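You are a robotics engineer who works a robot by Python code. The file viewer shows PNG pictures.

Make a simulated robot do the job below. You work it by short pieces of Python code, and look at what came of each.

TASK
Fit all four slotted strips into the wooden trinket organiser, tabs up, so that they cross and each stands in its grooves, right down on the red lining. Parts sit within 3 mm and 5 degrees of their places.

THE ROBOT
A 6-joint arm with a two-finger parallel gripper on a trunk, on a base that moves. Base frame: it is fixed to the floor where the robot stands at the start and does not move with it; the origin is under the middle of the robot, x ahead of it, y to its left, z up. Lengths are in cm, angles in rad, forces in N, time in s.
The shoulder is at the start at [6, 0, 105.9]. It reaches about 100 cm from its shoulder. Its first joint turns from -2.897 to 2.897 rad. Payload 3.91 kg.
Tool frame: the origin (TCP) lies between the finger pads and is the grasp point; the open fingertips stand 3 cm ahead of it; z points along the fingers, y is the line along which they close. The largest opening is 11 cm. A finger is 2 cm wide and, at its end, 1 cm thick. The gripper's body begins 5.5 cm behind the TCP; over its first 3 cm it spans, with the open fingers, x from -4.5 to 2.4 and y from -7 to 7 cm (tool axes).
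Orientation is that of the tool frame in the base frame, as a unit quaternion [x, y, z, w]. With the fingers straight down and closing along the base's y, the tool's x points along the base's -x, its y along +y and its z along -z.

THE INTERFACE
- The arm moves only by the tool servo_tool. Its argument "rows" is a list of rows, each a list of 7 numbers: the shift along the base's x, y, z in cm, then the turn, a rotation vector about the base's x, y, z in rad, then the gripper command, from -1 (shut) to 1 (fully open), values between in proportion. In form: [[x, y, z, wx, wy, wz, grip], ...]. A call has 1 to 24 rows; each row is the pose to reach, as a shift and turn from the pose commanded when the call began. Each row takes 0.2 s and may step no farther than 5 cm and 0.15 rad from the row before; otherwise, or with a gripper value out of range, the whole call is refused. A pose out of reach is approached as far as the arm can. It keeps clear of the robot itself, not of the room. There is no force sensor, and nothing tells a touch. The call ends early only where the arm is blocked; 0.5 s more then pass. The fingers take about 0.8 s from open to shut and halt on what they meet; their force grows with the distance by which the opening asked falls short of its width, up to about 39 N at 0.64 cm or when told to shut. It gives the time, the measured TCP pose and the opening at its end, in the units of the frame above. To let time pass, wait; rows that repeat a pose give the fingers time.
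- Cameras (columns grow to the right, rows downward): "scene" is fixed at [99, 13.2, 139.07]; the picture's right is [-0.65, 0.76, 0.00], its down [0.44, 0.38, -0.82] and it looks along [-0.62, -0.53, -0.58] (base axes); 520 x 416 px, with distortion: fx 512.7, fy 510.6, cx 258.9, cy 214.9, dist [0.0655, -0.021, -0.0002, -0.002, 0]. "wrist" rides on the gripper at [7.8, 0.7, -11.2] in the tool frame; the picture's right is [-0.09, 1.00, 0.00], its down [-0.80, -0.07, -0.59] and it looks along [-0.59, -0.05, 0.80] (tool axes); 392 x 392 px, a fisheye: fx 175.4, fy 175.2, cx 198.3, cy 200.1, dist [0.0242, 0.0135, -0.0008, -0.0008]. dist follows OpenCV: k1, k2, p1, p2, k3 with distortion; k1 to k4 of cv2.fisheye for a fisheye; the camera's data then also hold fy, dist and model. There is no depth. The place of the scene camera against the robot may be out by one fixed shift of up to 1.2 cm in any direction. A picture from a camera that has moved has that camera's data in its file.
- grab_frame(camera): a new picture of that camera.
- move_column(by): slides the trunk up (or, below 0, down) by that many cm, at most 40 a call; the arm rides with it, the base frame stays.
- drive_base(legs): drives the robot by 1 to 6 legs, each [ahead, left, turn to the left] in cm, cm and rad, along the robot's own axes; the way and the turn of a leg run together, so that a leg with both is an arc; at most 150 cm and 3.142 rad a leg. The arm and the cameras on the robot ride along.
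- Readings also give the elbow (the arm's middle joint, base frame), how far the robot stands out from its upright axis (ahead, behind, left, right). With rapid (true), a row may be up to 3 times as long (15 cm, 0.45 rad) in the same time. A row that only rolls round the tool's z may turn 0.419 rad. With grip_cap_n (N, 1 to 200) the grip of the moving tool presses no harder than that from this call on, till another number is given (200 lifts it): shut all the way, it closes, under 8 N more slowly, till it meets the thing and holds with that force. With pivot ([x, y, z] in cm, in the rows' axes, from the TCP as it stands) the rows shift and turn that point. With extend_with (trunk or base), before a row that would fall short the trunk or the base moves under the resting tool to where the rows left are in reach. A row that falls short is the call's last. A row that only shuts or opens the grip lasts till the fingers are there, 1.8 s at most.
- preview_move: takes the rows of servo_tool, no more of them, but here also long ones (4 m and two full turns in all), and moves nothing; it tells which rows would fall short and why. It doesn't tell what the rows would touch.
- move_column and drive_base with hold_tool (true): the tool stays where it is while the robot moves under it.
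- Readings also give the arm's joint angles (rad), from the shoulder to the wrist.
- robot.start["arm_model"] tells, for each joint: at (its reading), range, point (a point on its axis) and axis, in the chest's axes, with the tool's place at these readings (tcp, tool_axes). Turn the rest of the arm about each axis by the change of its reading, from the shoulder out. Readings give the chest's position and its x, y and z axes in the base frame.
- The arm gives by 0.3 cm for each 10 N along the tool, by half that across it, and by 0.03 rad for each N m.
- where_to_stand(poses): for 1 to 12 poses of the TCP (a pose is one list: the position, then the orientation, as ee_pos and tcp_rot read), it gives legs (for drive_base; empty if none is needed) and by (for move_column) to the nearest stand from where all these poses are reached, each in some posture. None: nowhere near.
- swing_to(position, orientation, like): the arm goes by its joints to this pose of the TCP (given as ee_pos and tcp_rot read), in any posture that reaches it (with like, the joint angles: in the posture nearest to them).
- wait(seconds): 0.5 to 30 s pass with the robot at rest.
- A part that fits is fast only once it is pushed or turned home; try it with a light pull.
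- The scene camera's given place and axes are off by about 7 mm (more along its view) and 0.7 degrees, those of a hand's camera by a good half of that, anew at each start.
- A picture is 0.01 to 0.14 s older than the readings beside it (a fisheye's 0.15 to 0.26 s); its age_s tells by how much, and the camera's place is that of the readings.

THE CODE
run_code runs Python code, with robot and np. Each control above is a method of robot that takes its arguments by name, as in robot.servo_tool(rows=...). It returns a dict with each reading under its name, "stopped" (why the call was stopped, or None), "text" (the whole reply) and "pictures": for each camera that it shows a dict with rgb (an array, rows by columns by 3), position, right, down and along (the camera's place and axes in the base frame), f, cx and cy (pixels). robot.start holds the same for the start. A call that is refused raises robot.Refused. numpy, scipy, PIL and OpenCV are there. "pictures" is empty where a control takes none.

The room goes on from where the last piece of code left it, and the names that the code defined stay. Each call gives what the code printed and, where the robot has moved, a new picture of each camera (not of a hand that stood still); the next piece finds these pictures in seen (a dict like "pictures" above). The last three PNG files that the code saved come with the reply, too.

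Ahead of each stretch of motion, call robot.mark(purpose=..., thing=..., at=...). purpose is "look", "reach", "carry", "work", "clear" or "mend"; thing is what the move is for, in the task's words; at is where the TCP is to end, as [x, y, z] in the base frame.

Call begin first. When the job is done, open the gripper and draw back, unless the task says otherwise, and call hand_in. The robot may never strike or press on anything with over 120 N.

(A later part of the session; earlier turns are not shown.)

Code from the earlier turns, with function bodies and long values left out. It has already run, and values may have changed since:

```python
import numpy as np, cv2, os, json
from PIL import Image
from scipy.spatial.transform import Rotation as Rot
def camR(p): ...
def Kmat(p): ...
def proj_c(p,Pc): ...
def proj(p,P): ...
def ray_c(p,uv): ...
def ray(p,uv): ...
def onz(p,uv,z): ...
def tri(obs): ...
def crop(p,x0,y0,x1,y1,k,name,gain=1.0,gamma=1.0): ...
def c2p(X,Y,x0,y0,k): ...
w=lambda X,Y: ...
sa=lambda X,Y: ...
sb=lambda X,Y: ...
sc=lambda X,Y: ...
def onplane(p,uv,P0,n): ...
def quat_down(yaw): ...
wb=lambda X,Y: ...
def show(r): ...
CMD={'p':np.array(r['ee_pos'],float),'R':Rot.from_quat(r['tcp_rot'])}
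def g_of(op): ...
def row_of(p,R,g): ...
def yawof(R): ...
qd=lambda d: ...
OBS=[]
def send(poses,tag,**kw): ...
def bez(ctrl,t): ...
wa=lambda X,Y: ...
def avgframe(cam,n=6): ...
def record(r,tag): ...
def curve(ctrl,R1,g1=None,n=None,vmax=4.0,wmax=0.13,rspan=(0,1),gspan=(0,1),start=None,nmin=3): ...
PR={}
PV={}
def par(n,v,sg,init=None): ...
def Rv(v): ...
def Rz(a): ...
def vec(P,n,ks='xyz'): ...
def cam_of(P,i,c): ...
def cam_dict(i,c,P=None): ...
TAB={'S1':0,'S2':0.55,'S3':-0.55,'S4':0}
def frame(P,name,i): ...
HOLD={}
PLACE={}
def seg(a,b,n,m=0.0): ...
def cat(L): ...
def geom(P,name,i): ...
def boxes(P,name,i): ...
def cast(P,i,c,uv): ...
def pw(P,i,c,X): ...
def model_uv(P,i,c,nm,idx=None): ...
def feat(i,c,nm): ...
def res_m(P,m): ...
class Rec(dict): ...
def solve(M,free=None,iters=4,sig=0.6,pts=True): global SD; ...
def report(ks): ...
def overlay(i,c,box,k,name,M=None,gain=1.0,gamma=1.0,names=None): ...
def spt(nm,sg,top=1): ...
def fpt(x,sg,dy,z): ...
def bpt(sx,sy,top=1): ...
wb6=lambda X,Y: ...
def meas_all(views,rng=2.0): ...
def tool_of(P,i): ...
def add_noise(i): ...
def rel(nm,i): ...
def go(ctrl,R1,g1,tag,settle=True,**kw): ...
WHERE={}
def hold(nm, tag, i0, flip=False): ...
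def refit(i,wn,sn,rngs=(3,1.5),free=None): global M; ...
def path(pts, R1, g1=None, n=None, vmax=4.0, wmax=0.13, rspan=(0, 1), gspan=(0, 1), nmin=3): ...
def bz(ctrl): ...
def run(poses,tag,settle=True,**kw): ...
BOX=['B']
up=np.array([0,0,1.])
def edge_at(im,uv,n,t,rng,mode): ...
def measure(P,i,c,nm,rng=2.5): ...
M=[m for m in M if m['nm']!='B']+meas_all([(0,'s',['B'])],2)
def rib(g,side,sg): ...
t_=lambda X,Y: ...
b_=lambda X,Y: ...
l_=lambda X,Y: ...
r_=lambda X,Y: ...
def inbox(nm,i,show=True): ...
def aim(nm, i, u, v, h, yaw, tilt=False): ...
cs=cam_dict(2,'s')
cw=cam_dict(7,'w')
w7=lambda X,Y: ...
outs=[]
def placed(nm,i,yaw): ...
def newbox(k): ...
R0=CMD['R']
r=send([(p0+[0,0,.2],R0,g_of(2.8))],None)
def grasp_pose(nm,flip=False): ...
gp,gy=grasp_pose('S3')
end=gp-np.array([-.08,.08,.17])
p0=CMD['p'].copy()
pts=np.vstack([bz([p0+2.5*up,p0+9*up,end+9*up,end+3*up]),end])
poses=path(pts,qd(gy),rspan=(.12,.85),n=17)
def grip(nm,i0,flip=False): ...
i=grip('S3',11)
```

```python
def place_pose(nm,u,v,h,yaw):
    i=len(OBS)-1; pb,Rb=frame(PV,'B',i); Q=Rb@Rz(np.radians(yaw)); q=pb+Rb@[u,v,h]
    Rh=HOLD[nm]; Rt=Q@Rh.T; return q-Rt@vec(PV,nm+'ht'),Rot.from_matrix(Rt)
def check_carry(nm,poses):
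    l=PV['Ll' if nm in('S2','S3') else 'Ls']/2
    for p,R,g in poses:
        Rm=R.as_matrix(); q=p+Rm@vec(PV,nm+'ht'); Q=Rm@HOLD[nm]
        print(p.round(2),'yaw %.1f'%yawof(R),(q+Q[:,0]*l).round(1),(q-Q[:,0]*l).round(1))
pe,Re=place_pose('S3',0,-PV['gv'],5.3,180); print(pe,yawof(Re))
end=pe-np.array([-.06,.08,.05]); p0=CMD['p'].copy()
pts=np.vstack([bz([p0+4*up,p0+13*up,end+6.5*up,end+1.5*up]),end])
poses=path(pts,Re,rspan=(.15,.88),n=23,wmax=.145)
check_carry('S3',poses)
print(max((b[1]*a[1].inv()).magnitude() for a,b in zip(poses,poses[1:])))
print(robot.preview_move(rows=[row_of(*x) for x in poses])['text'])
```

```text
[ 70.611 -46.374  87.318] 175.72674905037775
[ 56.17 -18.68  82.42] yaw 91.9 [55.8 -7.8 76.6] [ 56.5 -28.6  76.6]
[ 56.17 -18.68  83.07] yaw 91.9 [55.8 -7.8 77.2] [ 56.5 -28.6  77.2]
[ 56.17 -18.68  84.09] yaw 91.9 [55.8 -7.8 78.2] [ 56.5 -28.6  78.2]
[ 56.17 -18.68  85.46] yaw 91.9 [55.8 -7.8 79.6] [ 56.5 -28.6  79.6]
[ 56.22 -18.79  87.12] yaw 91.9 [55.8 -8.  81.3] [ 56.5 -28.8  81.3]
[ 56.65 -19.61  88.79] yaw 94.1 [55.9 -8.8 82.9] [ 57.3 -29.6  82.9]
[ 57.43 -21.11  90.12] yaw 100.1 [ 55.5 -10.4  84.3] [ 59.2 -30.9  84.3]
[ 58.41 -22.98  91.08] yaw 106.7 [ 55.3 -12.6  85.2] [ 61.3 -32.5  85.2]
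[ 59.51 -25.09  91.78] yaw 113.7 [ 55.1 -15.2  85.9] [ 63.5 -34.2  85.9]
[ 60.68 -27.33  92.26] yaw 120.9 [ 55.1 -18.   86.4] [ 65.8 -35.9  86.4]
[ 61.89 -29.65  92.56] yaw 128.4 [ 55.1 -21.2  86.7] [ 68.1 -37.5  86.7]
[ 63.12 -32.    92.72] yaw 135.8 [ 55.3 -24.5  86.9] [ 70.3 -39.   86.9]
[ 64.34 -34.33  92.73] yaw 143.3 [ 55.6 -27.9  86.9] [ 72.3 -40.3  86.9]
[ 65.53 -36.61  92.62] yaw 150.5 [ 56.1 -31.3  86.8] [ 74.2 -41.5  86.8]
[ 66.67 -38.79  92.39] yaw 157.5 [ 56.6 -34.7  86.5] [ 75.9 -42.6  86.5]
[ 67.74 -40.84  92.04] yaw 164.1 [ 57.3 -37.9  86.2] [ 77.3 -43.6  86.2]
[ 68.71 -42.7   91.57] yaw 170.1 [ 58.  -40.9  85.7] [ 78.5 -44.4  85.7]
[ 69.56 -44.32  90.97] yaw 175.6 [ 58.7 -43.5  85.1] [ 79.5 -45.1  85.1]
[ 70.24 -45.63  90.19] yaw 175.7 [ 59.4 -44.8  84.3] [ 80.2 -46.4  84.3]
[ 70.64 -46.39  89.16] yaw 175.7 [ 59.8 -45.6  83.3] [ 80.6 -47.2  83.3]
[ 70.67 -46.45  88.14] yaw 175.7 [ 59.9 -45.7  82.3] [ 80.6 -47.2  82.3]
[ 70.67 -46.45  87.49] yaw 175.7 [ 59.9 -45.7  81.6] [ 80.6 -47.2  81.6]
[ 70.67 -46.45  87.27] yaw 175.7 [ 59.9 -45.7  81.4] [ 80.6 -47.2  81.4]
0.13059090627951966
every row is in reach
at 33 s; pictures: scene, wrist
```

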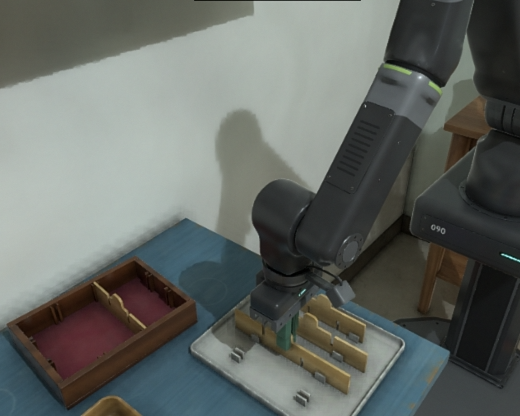

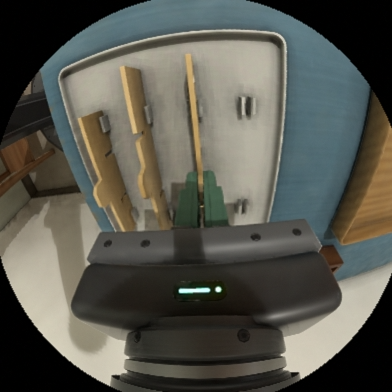

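```python
robot.mark(purpose='carry',thing='first long strip',at=[70.6,-46.4,82.7])
i=run(poses,'S3 above rim')
refit(i,['F','B','S3','S4'],['F','B','S3','S4'],rngs=(3,2,1.5))
inbox('S3',i); inbox('S4',i); report(['gv','Bah','Bw','Ll','B2x','B2y','B2a']+[k for k in PR if k.startswith('S3h')])
overlay(i,'w',(80,20,330,235),6,'a.png',M,gain=1.4); crop(OBS[i]['w'],160,35,225,80,20,'b.png',gain=1.5); overlay(i,'s',(0,225,190,385),8,'c.png',M,gain=1.6);
```

```text
13 S3 above rim t 38.9 p [ 70.67 -46.33  87.26] yaw 175.87 zaxis [ 0.  0. -1.] op 0.3 | err [-0.001  0.124 -0.008] [0.    0.    0.003] stopped None q [0.497, 1.319, 0.0, 0.494, 0.0, 1.328, -0.426] chest [2.54, -5.17, 105.91]
[(13, 'w', 'F', 36, 0.43), (13, 'w', 'B', 176, 0.23), (13, 'w', 'S3', 30, 0.27), (13, 'w', 'S4', 58, 0.25), (13, 's', 'F', 8, 0.53), (13, 's', 'B', 96, 0.29), (13, 's', 'S3', 35, 0.17), (13, 's', 'S4', 46, 0.12)]
n13tx=-0.01908(0.032)  n13rx=0.0001732(0.0013)  n13ty=0.07454(0.036)  n13ry=-0.0002425(0.0012)  n13tz=-0.08518(0.033)  n13rz=0.0001981(0.00094)
S3 bottom ends in box [-10.368  -2.606   5.193] [10.448 -2.577  5.154] mid [ 0.04  -2.591  5.173] yaw -179.92 up [ 0.002 -0.002  1.   ] rim 4.62
S4 bottom ends in box [-2.596  7.4    0.764] [-2.57  -7.411  0.7  ] mid [-2.583 -0.005  0.732] yaw 90.10 up [ 0.004 -0.004  1.   ] rim 4.62
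gv=2.8(0.021)  Bah=11.45(0.016)  Bw=0.9854(0.016)  Ll=20.82(0.037)  B2x=70.4(0.028)  B2y=-43.6(0.033)  B2a=-0.07467(0.0011)  S3htx=0.4192(0.031)  S3hty=-0.01278(0.014)  S3htz=5.834(0.056)  S3hrx=-0.0009713(0.0028)  S3hry=0.001669(0.0036)  S3hrz=0.0004668(0.0019)
at 39 s; pictures: scene, wrist, a.png, b.png, c.png
```

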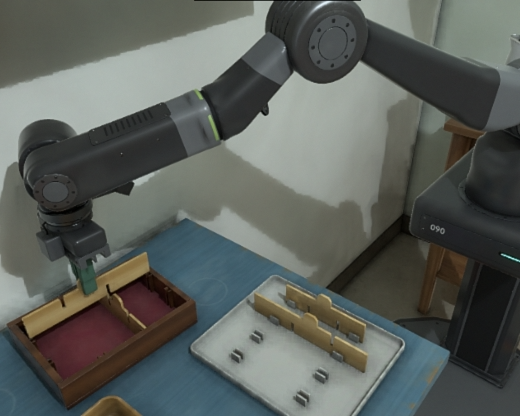

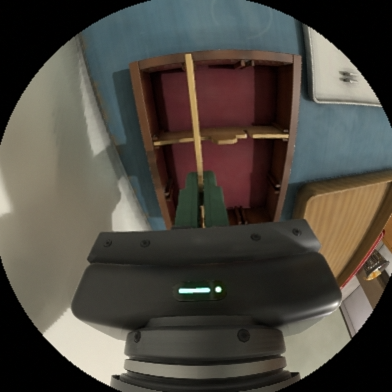

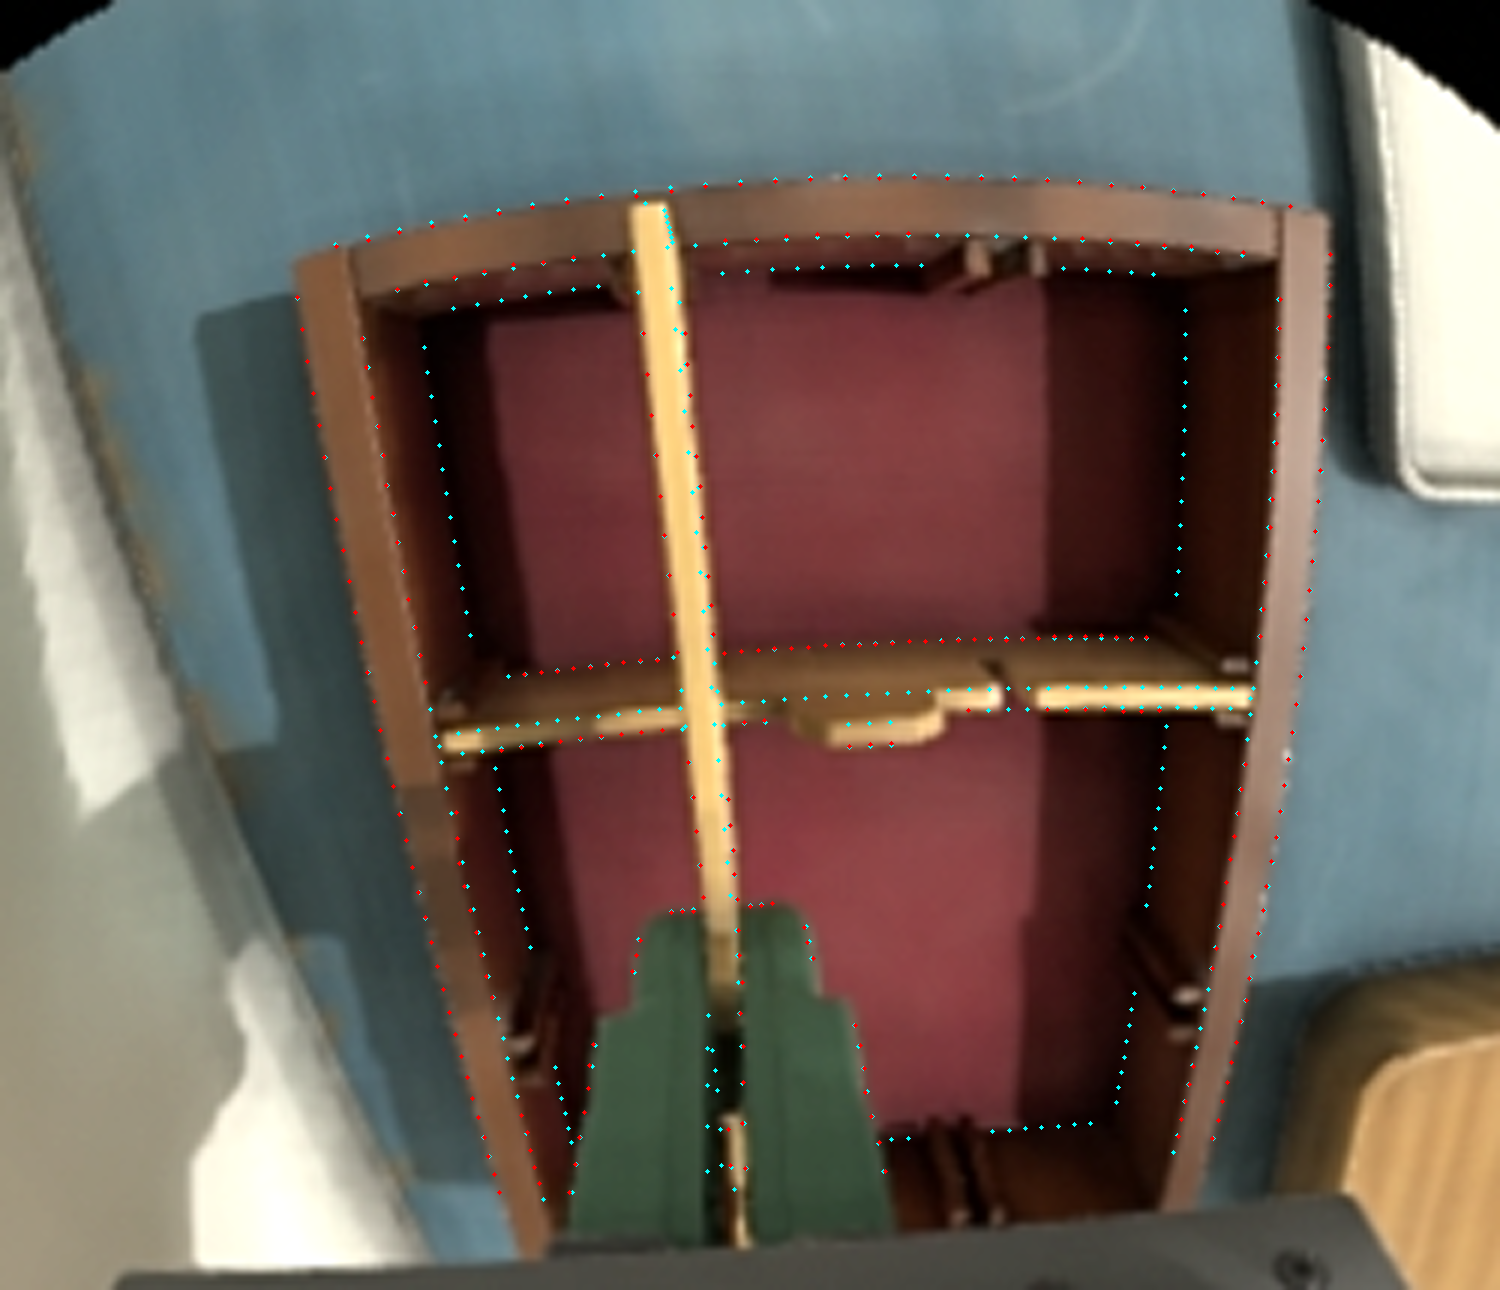

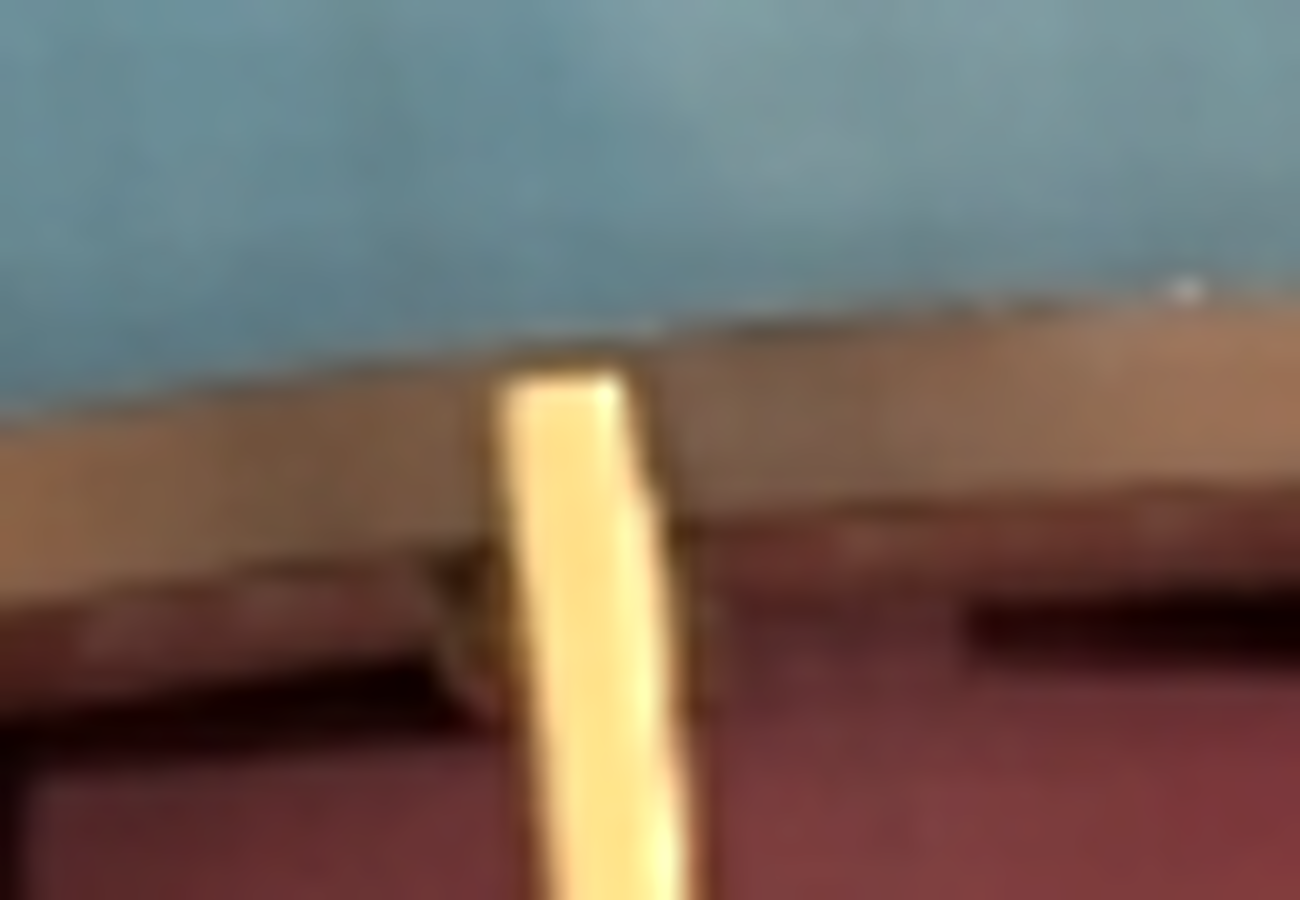

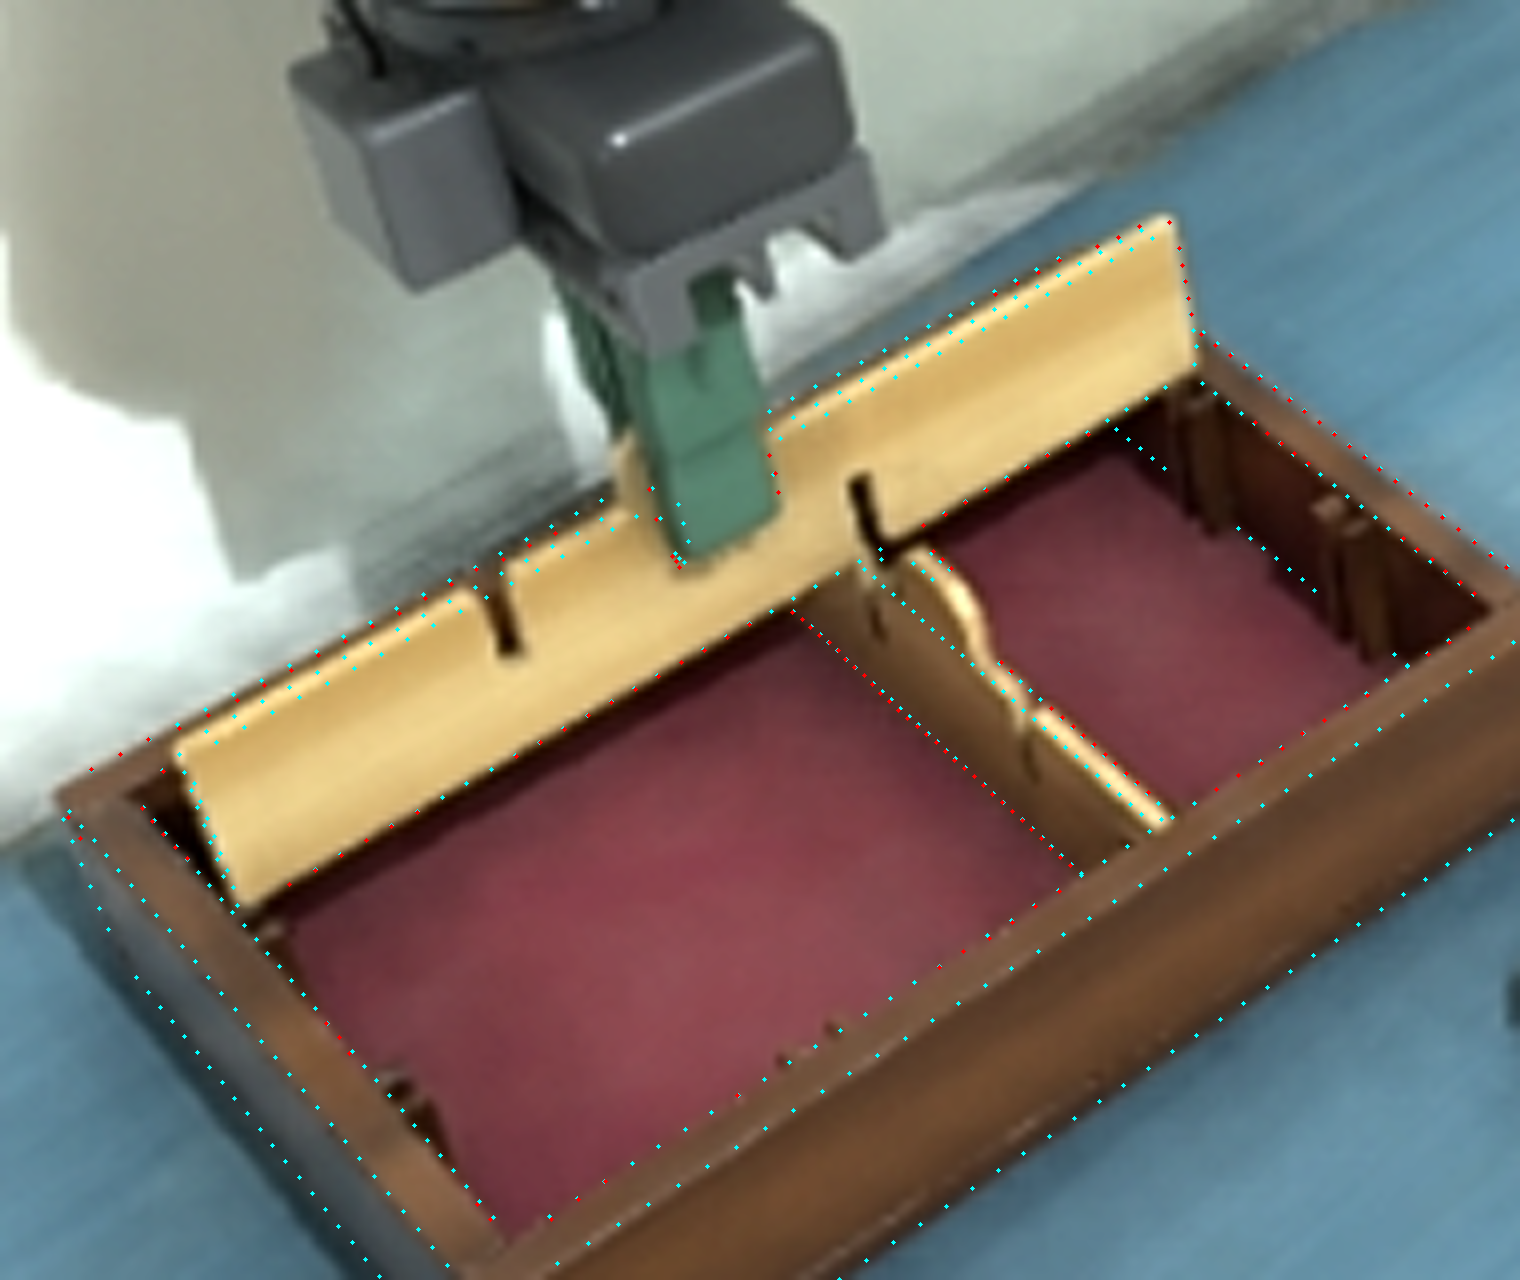

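```python
def tobox(i,c,uv,h):
    pb,Rb=frame(PV,'B',i); return (onz(cam_dict(i,c),uv,pb[2]+h)-pb)@Rb
a6=lambda X,Y:c2p(X,Y,80,20,6)
print(tobox(13,'w',[a6(978,260),a6(1037,262),a6(1234,664),a6(1230,718),a6(1187,995),a6(1180,1031),a6(521,1043)],PV['Bh']-PV['rz']))
print(tobox(13,'w',[a6(1001,697),a6(1037,696),a6(442,742),a6(1253,698)],PV['Bh']))
crop(OBS[13]['w'],215,45,300,150,12,'a.png',gain=2);
```

```text
[[-10.082   2.3     4.441]
 [-10.079   3.264   4.441]
 [ -3.173   7.083   4.441]
 [ -2.12    7.121   4.441]
 [  4.013   7.073   4.441]
 [  4.941   7.065   4.441]
 [  4.033  -7.133   4.441]]
[[-2.602  2.545  4.619]
 [-2.605  3.206  4.619]
 [-2.627 -7.349  4.619]
 [-2.574  7.467  4.619]]
at 39 s; pictures: a.png
```

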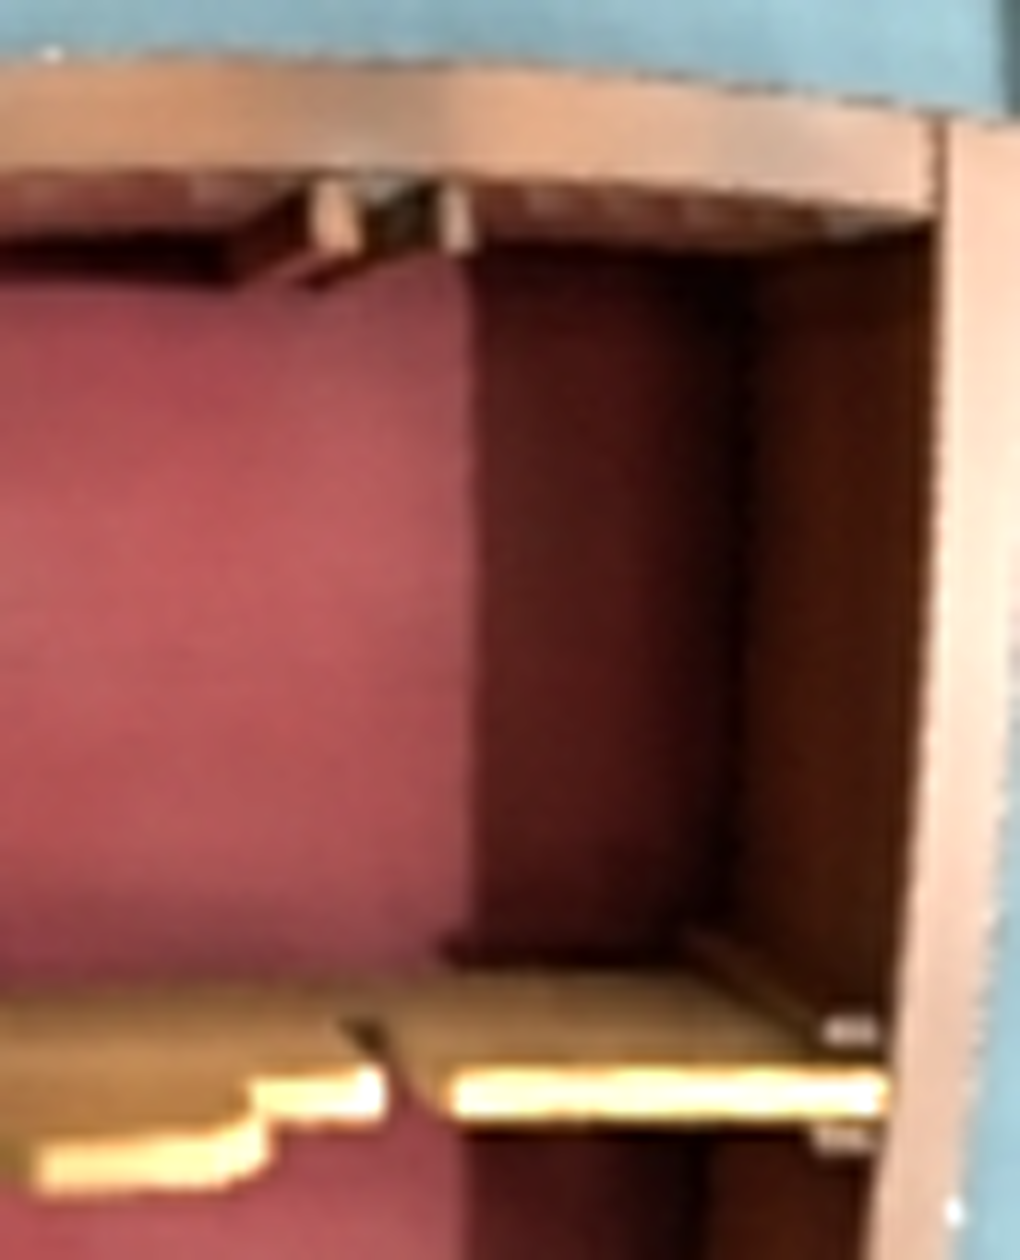

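```python
def enter(nm,i,u,v,yaw,h=3.7):
    p1,R1=aim(nm,i,u,v,h,yaw)
    if (R1*CMD['R'].inv()).magnitude()<.003: R1=CMD['R']
    p0=CMD['p']; dz=p1[2]-p0[2]
    poses=[(np.array([p1[0],p1[1],p0[2]+dz*f]),R1,-1.) for f in (.04,.14,.32,.58,.84,1.)]
    return run(poses,nm+' entered')
i=enter('S3',13,0,-2.79,180)
refit(i,['F','B','S3','S4'],['F','B','S3','S4'],rngs=(3,1.5))
inbox('S3',i); report(['B2x','B2y','B2a']+[k for k in PR if k.startswith('S3h')])
overlay(i,'w',(80,20,330,235),6,'a.png',None,gain=1.4); overlay(i,'s',(0,225,190,385),8,'c.png',None,gain=1.6);
```

```text
shift [-0.055 -0.196 -1.473] turn [ 0.     0.    -0.001]
14 S3 entered t 40.9 p [ 70.6  -46.49  85.83] yaw 175.87 zaxis [-0.002  0.002 -1.   ] op 0.3 | err [-0.016  0.16   0.035] [0.002 0.002 0.003] stopped None q [0.501, 1.337, 0.0, 0.496, -0.002, 1.307, -0.428] chest [2.54, -5.18, 105.91]
[(14, 'w', 'F', 36, 0.46), (14, 'w', 'B', 167, 0.22), (14, 'w', 'S3', 31, 0.17), (14, 'w', 'S4', 53, 0.21), (14, 's', 'F', 8, 0.72), (14, 's', 'B', 117, 0.18), (14, 's', 'S3', 36, 0.1), (14, 's', 'S4', 40, 0.11)]
n14tx=-0.04212(0.029)  n14rx=-4.513e-05(0.0013)  n14ty=0.0741(0.032)  n14ry=-0.0003538(0.0011)  n14tz=-0.04621(0.03)  n14rz=-0.0005564(0.00091)
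S3 bottom ends in box [-10.462  -2.793   3.777] [10.358 -2.767  3.749] mid [-0.052 -2.78   3.763] yaw -179.93 up [ 0.001 -0.004  1.   ] rim 4.62
B2x=70.4(0.026)  B2y=-43.61(0.03)  B2a=-0.07456(0.001)  S3htx=0.4165(0.029)  S3hty=-0.003871(0.012)  S3htz=5.825(0.055)  S3hrx=-0.002503(0.0026)  S3hry=0.0009248(0.003)  S3hrz=0.0005431(0.0017)
at 41 s; pictures: scene, wrist, a.png, c.png
```

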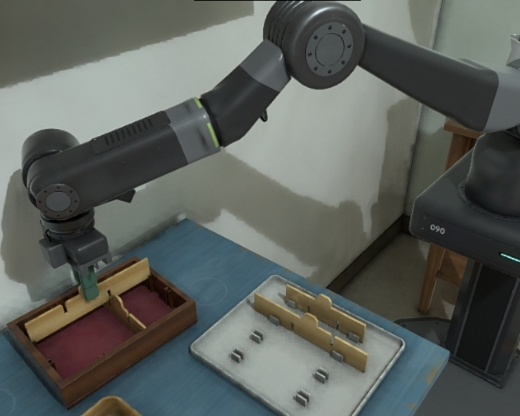

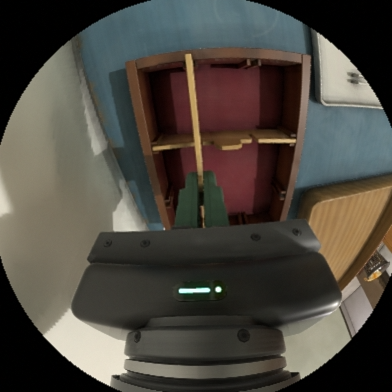

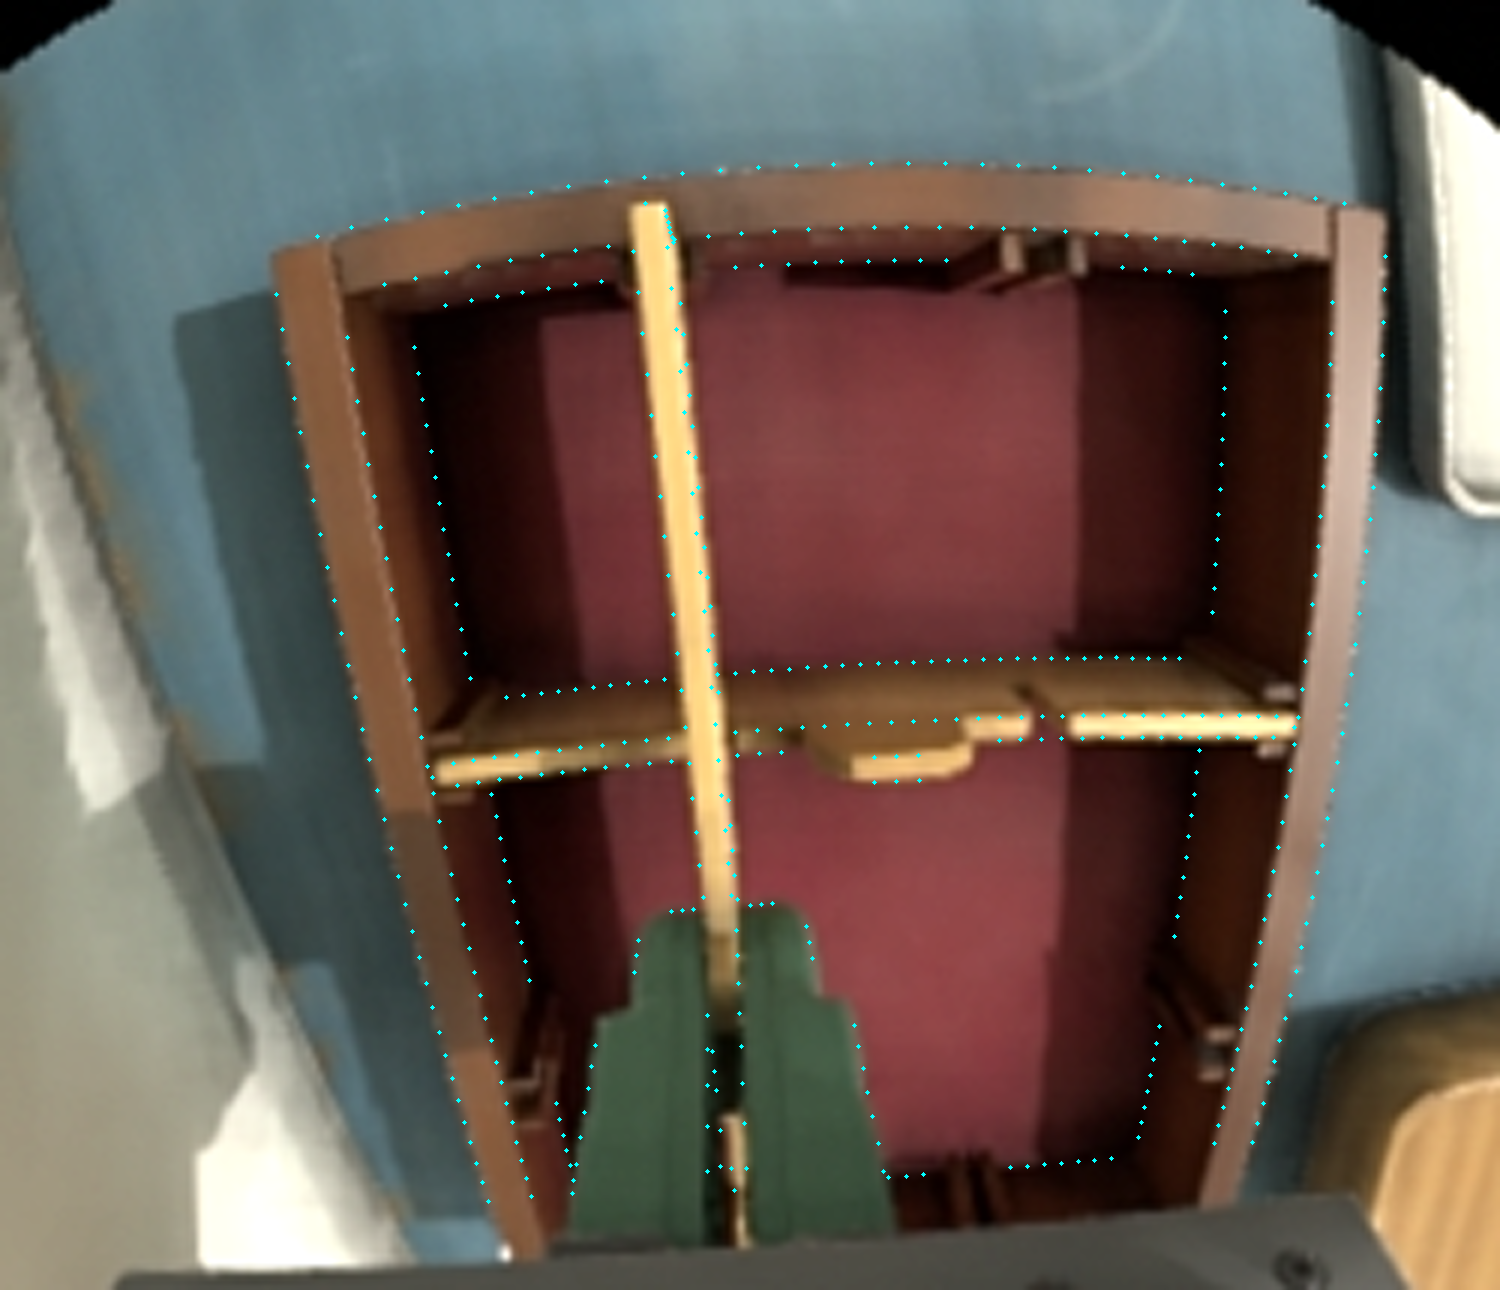

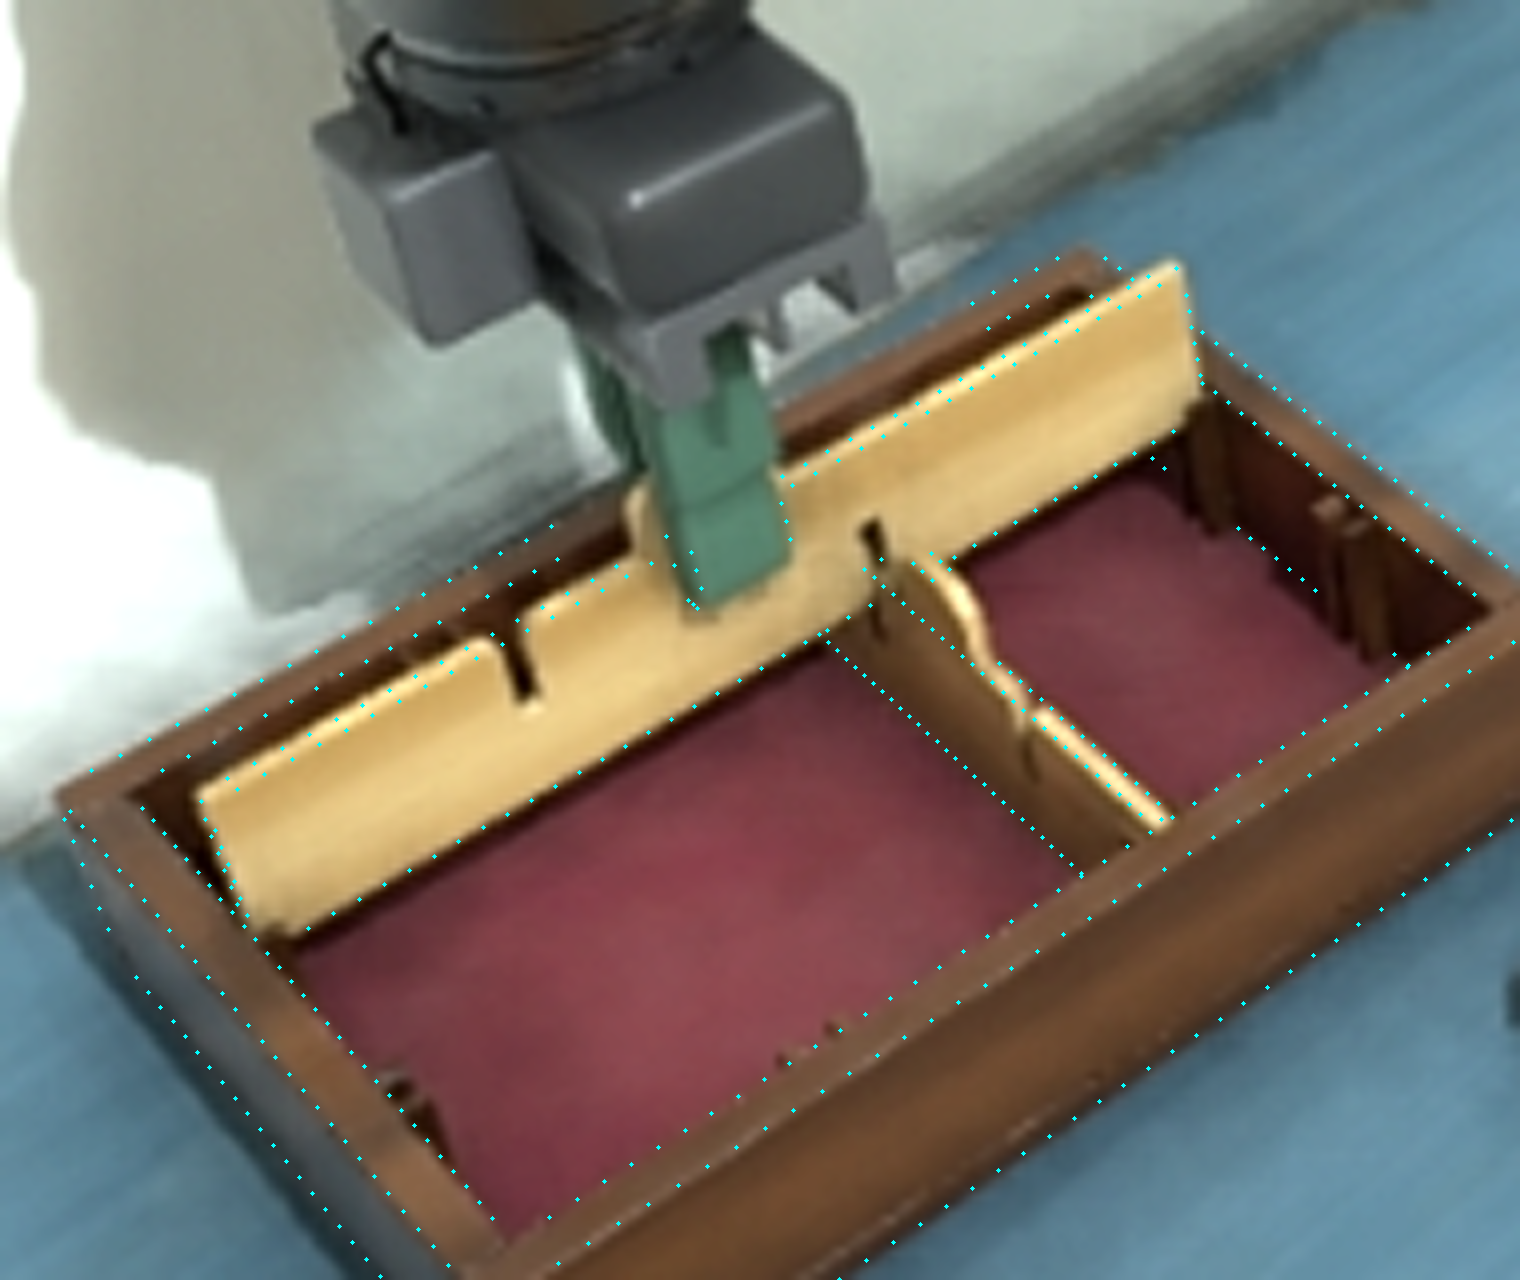

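```python
def seat(nm,i,u,v,yaw,thing,h=0.35):
    p1,R1=aim(nm,i,u,v,h,yaw)
    robot.mark(purpose='work',thing=thing,at=[float(p1[0]),float(p1[1]),82.6])
    return run(path(bz([CMD['p'],p1]),CMD['R'],n=8),nm+' down')
i=seat('S3',14,-0.02,-2.78,180,'first long strip')
refit(i,['F','B','S3','S4'],['F','B','S3','S4'],rngs=(3,1.5))
inbox('S3',i); report(['B2x','B2y','B2a']+[k for k in PR if k.startswith('S3h')])
overlay(i,'w',(80,20,350,235),5,'a.png',None,gain=1.4); overlay(i,'s',(0,225,190,385),8,'c.png',None,gain=1.6);
```

```text
shift [ 0.032 -0.003 -3.413] turn [ 0.     0.    -0.001]
15 S3 down t 43.1 p [ 70.5  -46.6   82.75] yaw 175.87 zaxis [ 0.     0.004 -1.   ] op 0.3 | err [-0.148  0.053  0.369] [ 0.004 -0.     0.003] stopped None q [0.503, 1.384, 0.0, 0.485, 0.002, 1.271, -0.429] chest [2.49, -5.13, 105.91]
[(15, 'w', 'F', 36, 0.49), (15, 'w', 'B', 147, 0.25), (15, 'w', 'S3', 31, 0.19), (15, 'w', 'S4', 46, 0.24), (15, 's', 'F', 7, 0.76), (15, 's', 'B', 111, 0.18), (15, 's', 'S4', 30, 0.17)]
n15tx=0.01766(0.026)  n15rx=-0.0004664(0.0012)  n15ty=0.01818(0.03)  n15ry=-0.0003806(0.0012)  n15tz=-0.0063(0.028)  n15rz=-0.0001855(0.00093)
S3 bottom ends in box [-10.44   -2.856   0.65 ] [10.38  -2.839  0.67 ] mid [-0.03  -2.848  0.66 ] yaw -179.95 up [-0.001 -0.005  1.   ] rim 4.63
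B2x=70.4(0.025)  B2y=-43.61(0.027)  B2a=-0.07448(0.00099)  S3htx=0.4184(0.029)  S3hty=-0.003304(0.012)  S3htz=5.821(0.054)  S3hrx=-0.003035(0.0025)  S3hry=0.0009511(0.003)  S3hrz=0.0006093(0.0016)
at 43 s; pictures: scene, wrist, a.png, c.png
```

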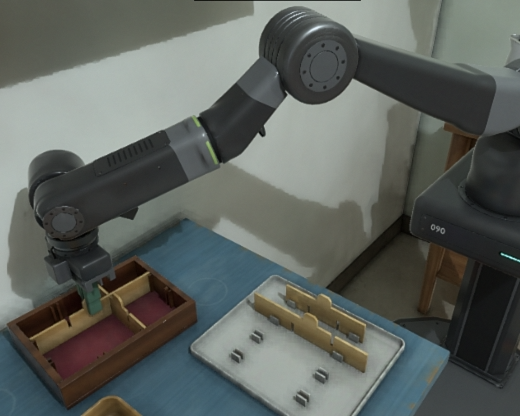

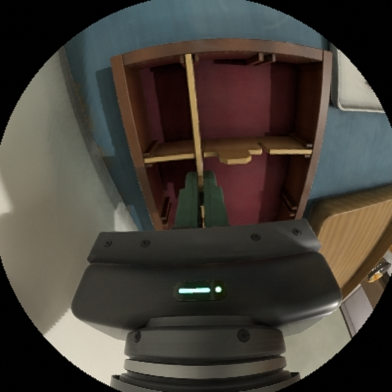

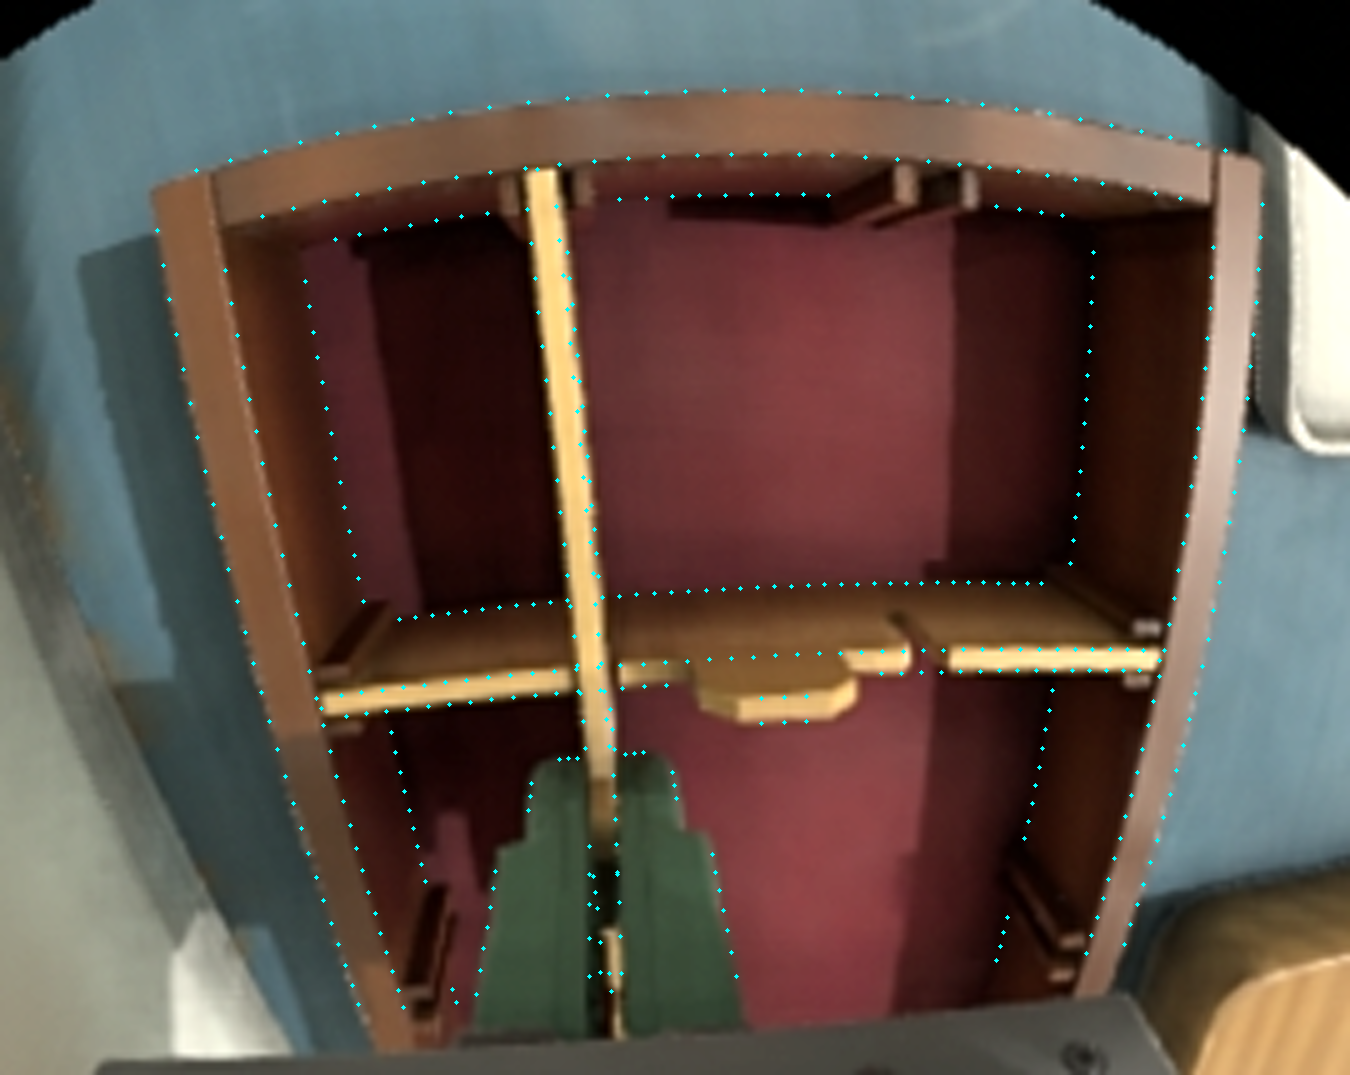

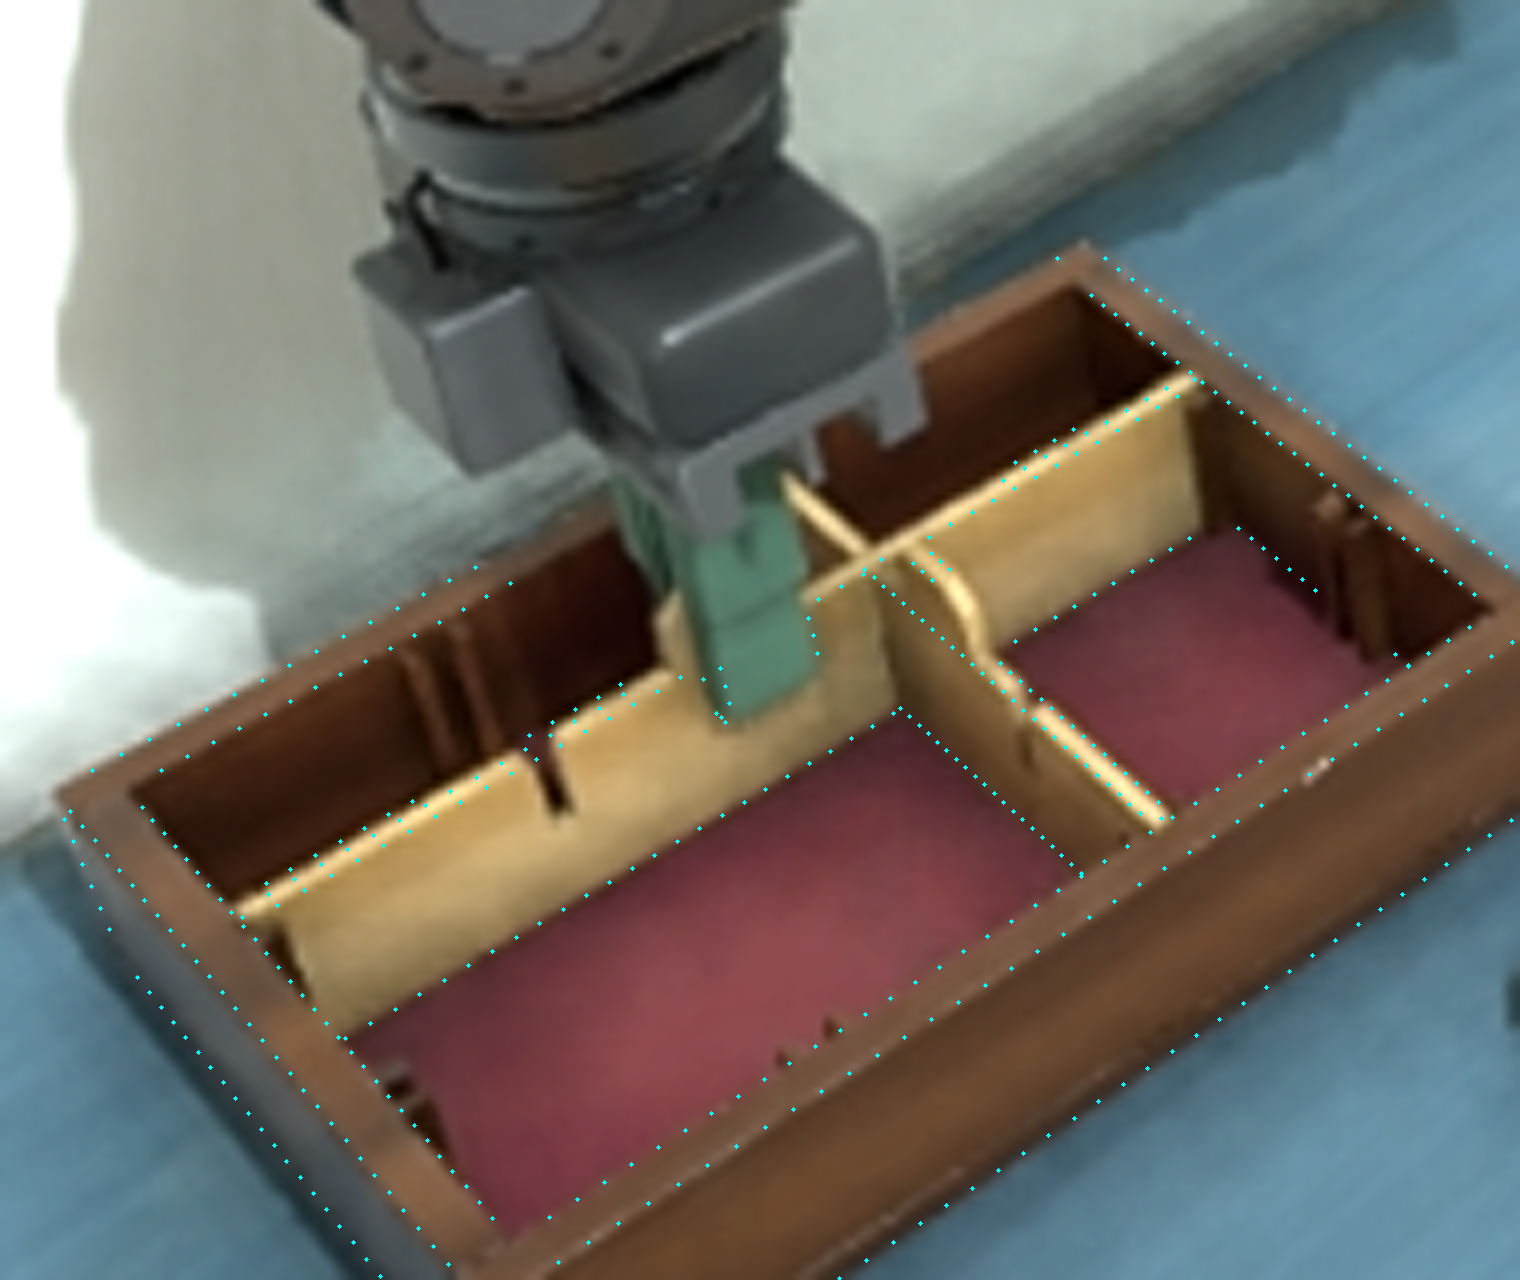

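```python
placed('S3',15,180)
def release(thing):
    p0=CMD['p'].copy(); robot.mark(purpose='clear',thing=thing,at=[float(p0[0]),float(p0[1]),87.0])
    r=send([(p0+[0,0,.28],CMD['R'],g_of(2.8))],None); print('released',r['opening'],r['ee_pos'],r['t'],r['stopped'])
gp,gy=grasp_pose('S2',True); print(gp,gy)
release('first long strip')
end=gp-np.array([-.04,.15,.18]); p0=CMD['p'].copy()
pts=np.vstack([bz([p0+2.5*up,p0+10*up,end+11*up,end+3*up]),end])
poses=path(pts,qd(gy),rspan=(.15,.86),n=24)
print(np.array([np.r_[p[0],yawof(p[1])] for p in poses]))
mx=max((b[1]*a[1].inv()).magnitude() for a,b in zip(poses,poses[1:])); print(mx)
pv=robot.preview_move(rows=[row_of(*x) for x in poses])['text']; print(pv)
if mx<.4 and pv.startswith('every'):
    robot.mark(purpose='reach',thing='second long strip',at=list(map(float,gp)))
    i=run(poses,'at S2')
    refit(i,['F','S1','S2'],['F','B','S4','S3','S2','S1'],rngs=(3,1.5))
    rel('S2',i); report(['B2x','B2y','B2a']); inbox('S3',i)
    overlay(i,'w',(110,20,350,240),6,'a.png',M); overlay(i,'s',(0,245,210,416),7,'b.png',None,gain=1.8);
```

```text
[ 51.289 -17.689  82.366] 271.95429494104604
released 2.83 [70.39, -46.69, 82.81] 43.9 None
[[  70.648  -46.653   82.886  175.727]
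 [  70.648  -46.653   83.535  175.727]
 [  70.648  -46.653   84.57   175.727]
 [  70.574  -46.544   85.937  175.727]
 [  70.042  -45.749   87.308  175.727]
 [  69.138  -44.401   88.397  176.574]
 [  68.011  -42.721   89.235 -176.74 ]
 [  66.734  -40.815   89.88  -169.465]
 [  65.346  -38.746   90.366 -161.72 ]
 [  63.881  -36.56    90.707 -153.622]
 [  62.364  -34.298   90.913 -145.288]
 [  60.822  -31.998   90.987 -136.837]
 [  59.28   -29.698   90.928 -128.386]
 [  57.763  -27.435   90.732 -120.053]
 [  56.297  -25.249   90.389 -111.954]
 [  54.912  -23.183   89.885 -104.209]
 [  53.643  -21.29    89.19   -96.934]
 [  52.54   -19.646   88.257  -90.248]
 [  51.708  -18.404   87.004  -88.046]
 [  51.338  -17.853   85.476  -88.046]
 [  51.329  -17.839   84.094  -88.046]
 [  51.329  -17.839   83.06   -88.046]
 [  51.329  -17.839   82.411  -88.046]
 [  51.329  -17.839   82.186  -88.046]]
0.14749998277674456
every row is in reach
16 at S2 t 50.4 p [ 51.2  -17.89  82.32] yaw -88.05 zaxis [-0.003 -0.003 -1.   ] op 2.83 | err [-0.129 -0.051  0.134] [-0.003  0.003 -0.   ] stopped None q [0.143, 0.897, 0.0, 1.728, -0.005, 0.518, -1.742] chest [2.59, -4.94, 105.86]
[(16, 'w', 'F', 42, 0.29), (16, 'w', 'S1', 44, 0.13), (16, 'w', 'S2', 40, 0.23), (16, 's', 'F', 3, 0.25), (16, 's', 'B', 162, 0.17), (16, 's', 'S4', 30, 0.16), (16, 's', 'S2', 56, 0.21), (16, 's', 'S1', 30, 0.31)]
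n16tx=-0.009174(0.029)  n16rx=-3.74e-05(0.0013)  n16ty=0.04782(0.034)  n16ry=-6.034e-05(0.0013)  n16tz=0.04308(0.042)  n16rz=0.0005204(0.0011)
tool [ 51.16  -17.73   82.342] yaw -88.09 [-0.003 -0.001 -1.   ] | S2 [ 51.298 -18.241  76.48 ] yaw 91.93 [0.002 0.    1.   ] | d [ 0.138 -0.511 -5.862]
B2x=70.4(0.024)  B2y=-43.62(0.027)  B2a=-0.07452(0.00096)
S3 bottom ends in box [-10.436  -2.848   0.66 ] [10.376 -2.848  0.66 ] mid [-0.03  -2.848  0.66 ] yaw 180.00 up [0. 0. 1.] rim 4.63
at 50 s; pictures: scene, wrist, a.png, b.png
```

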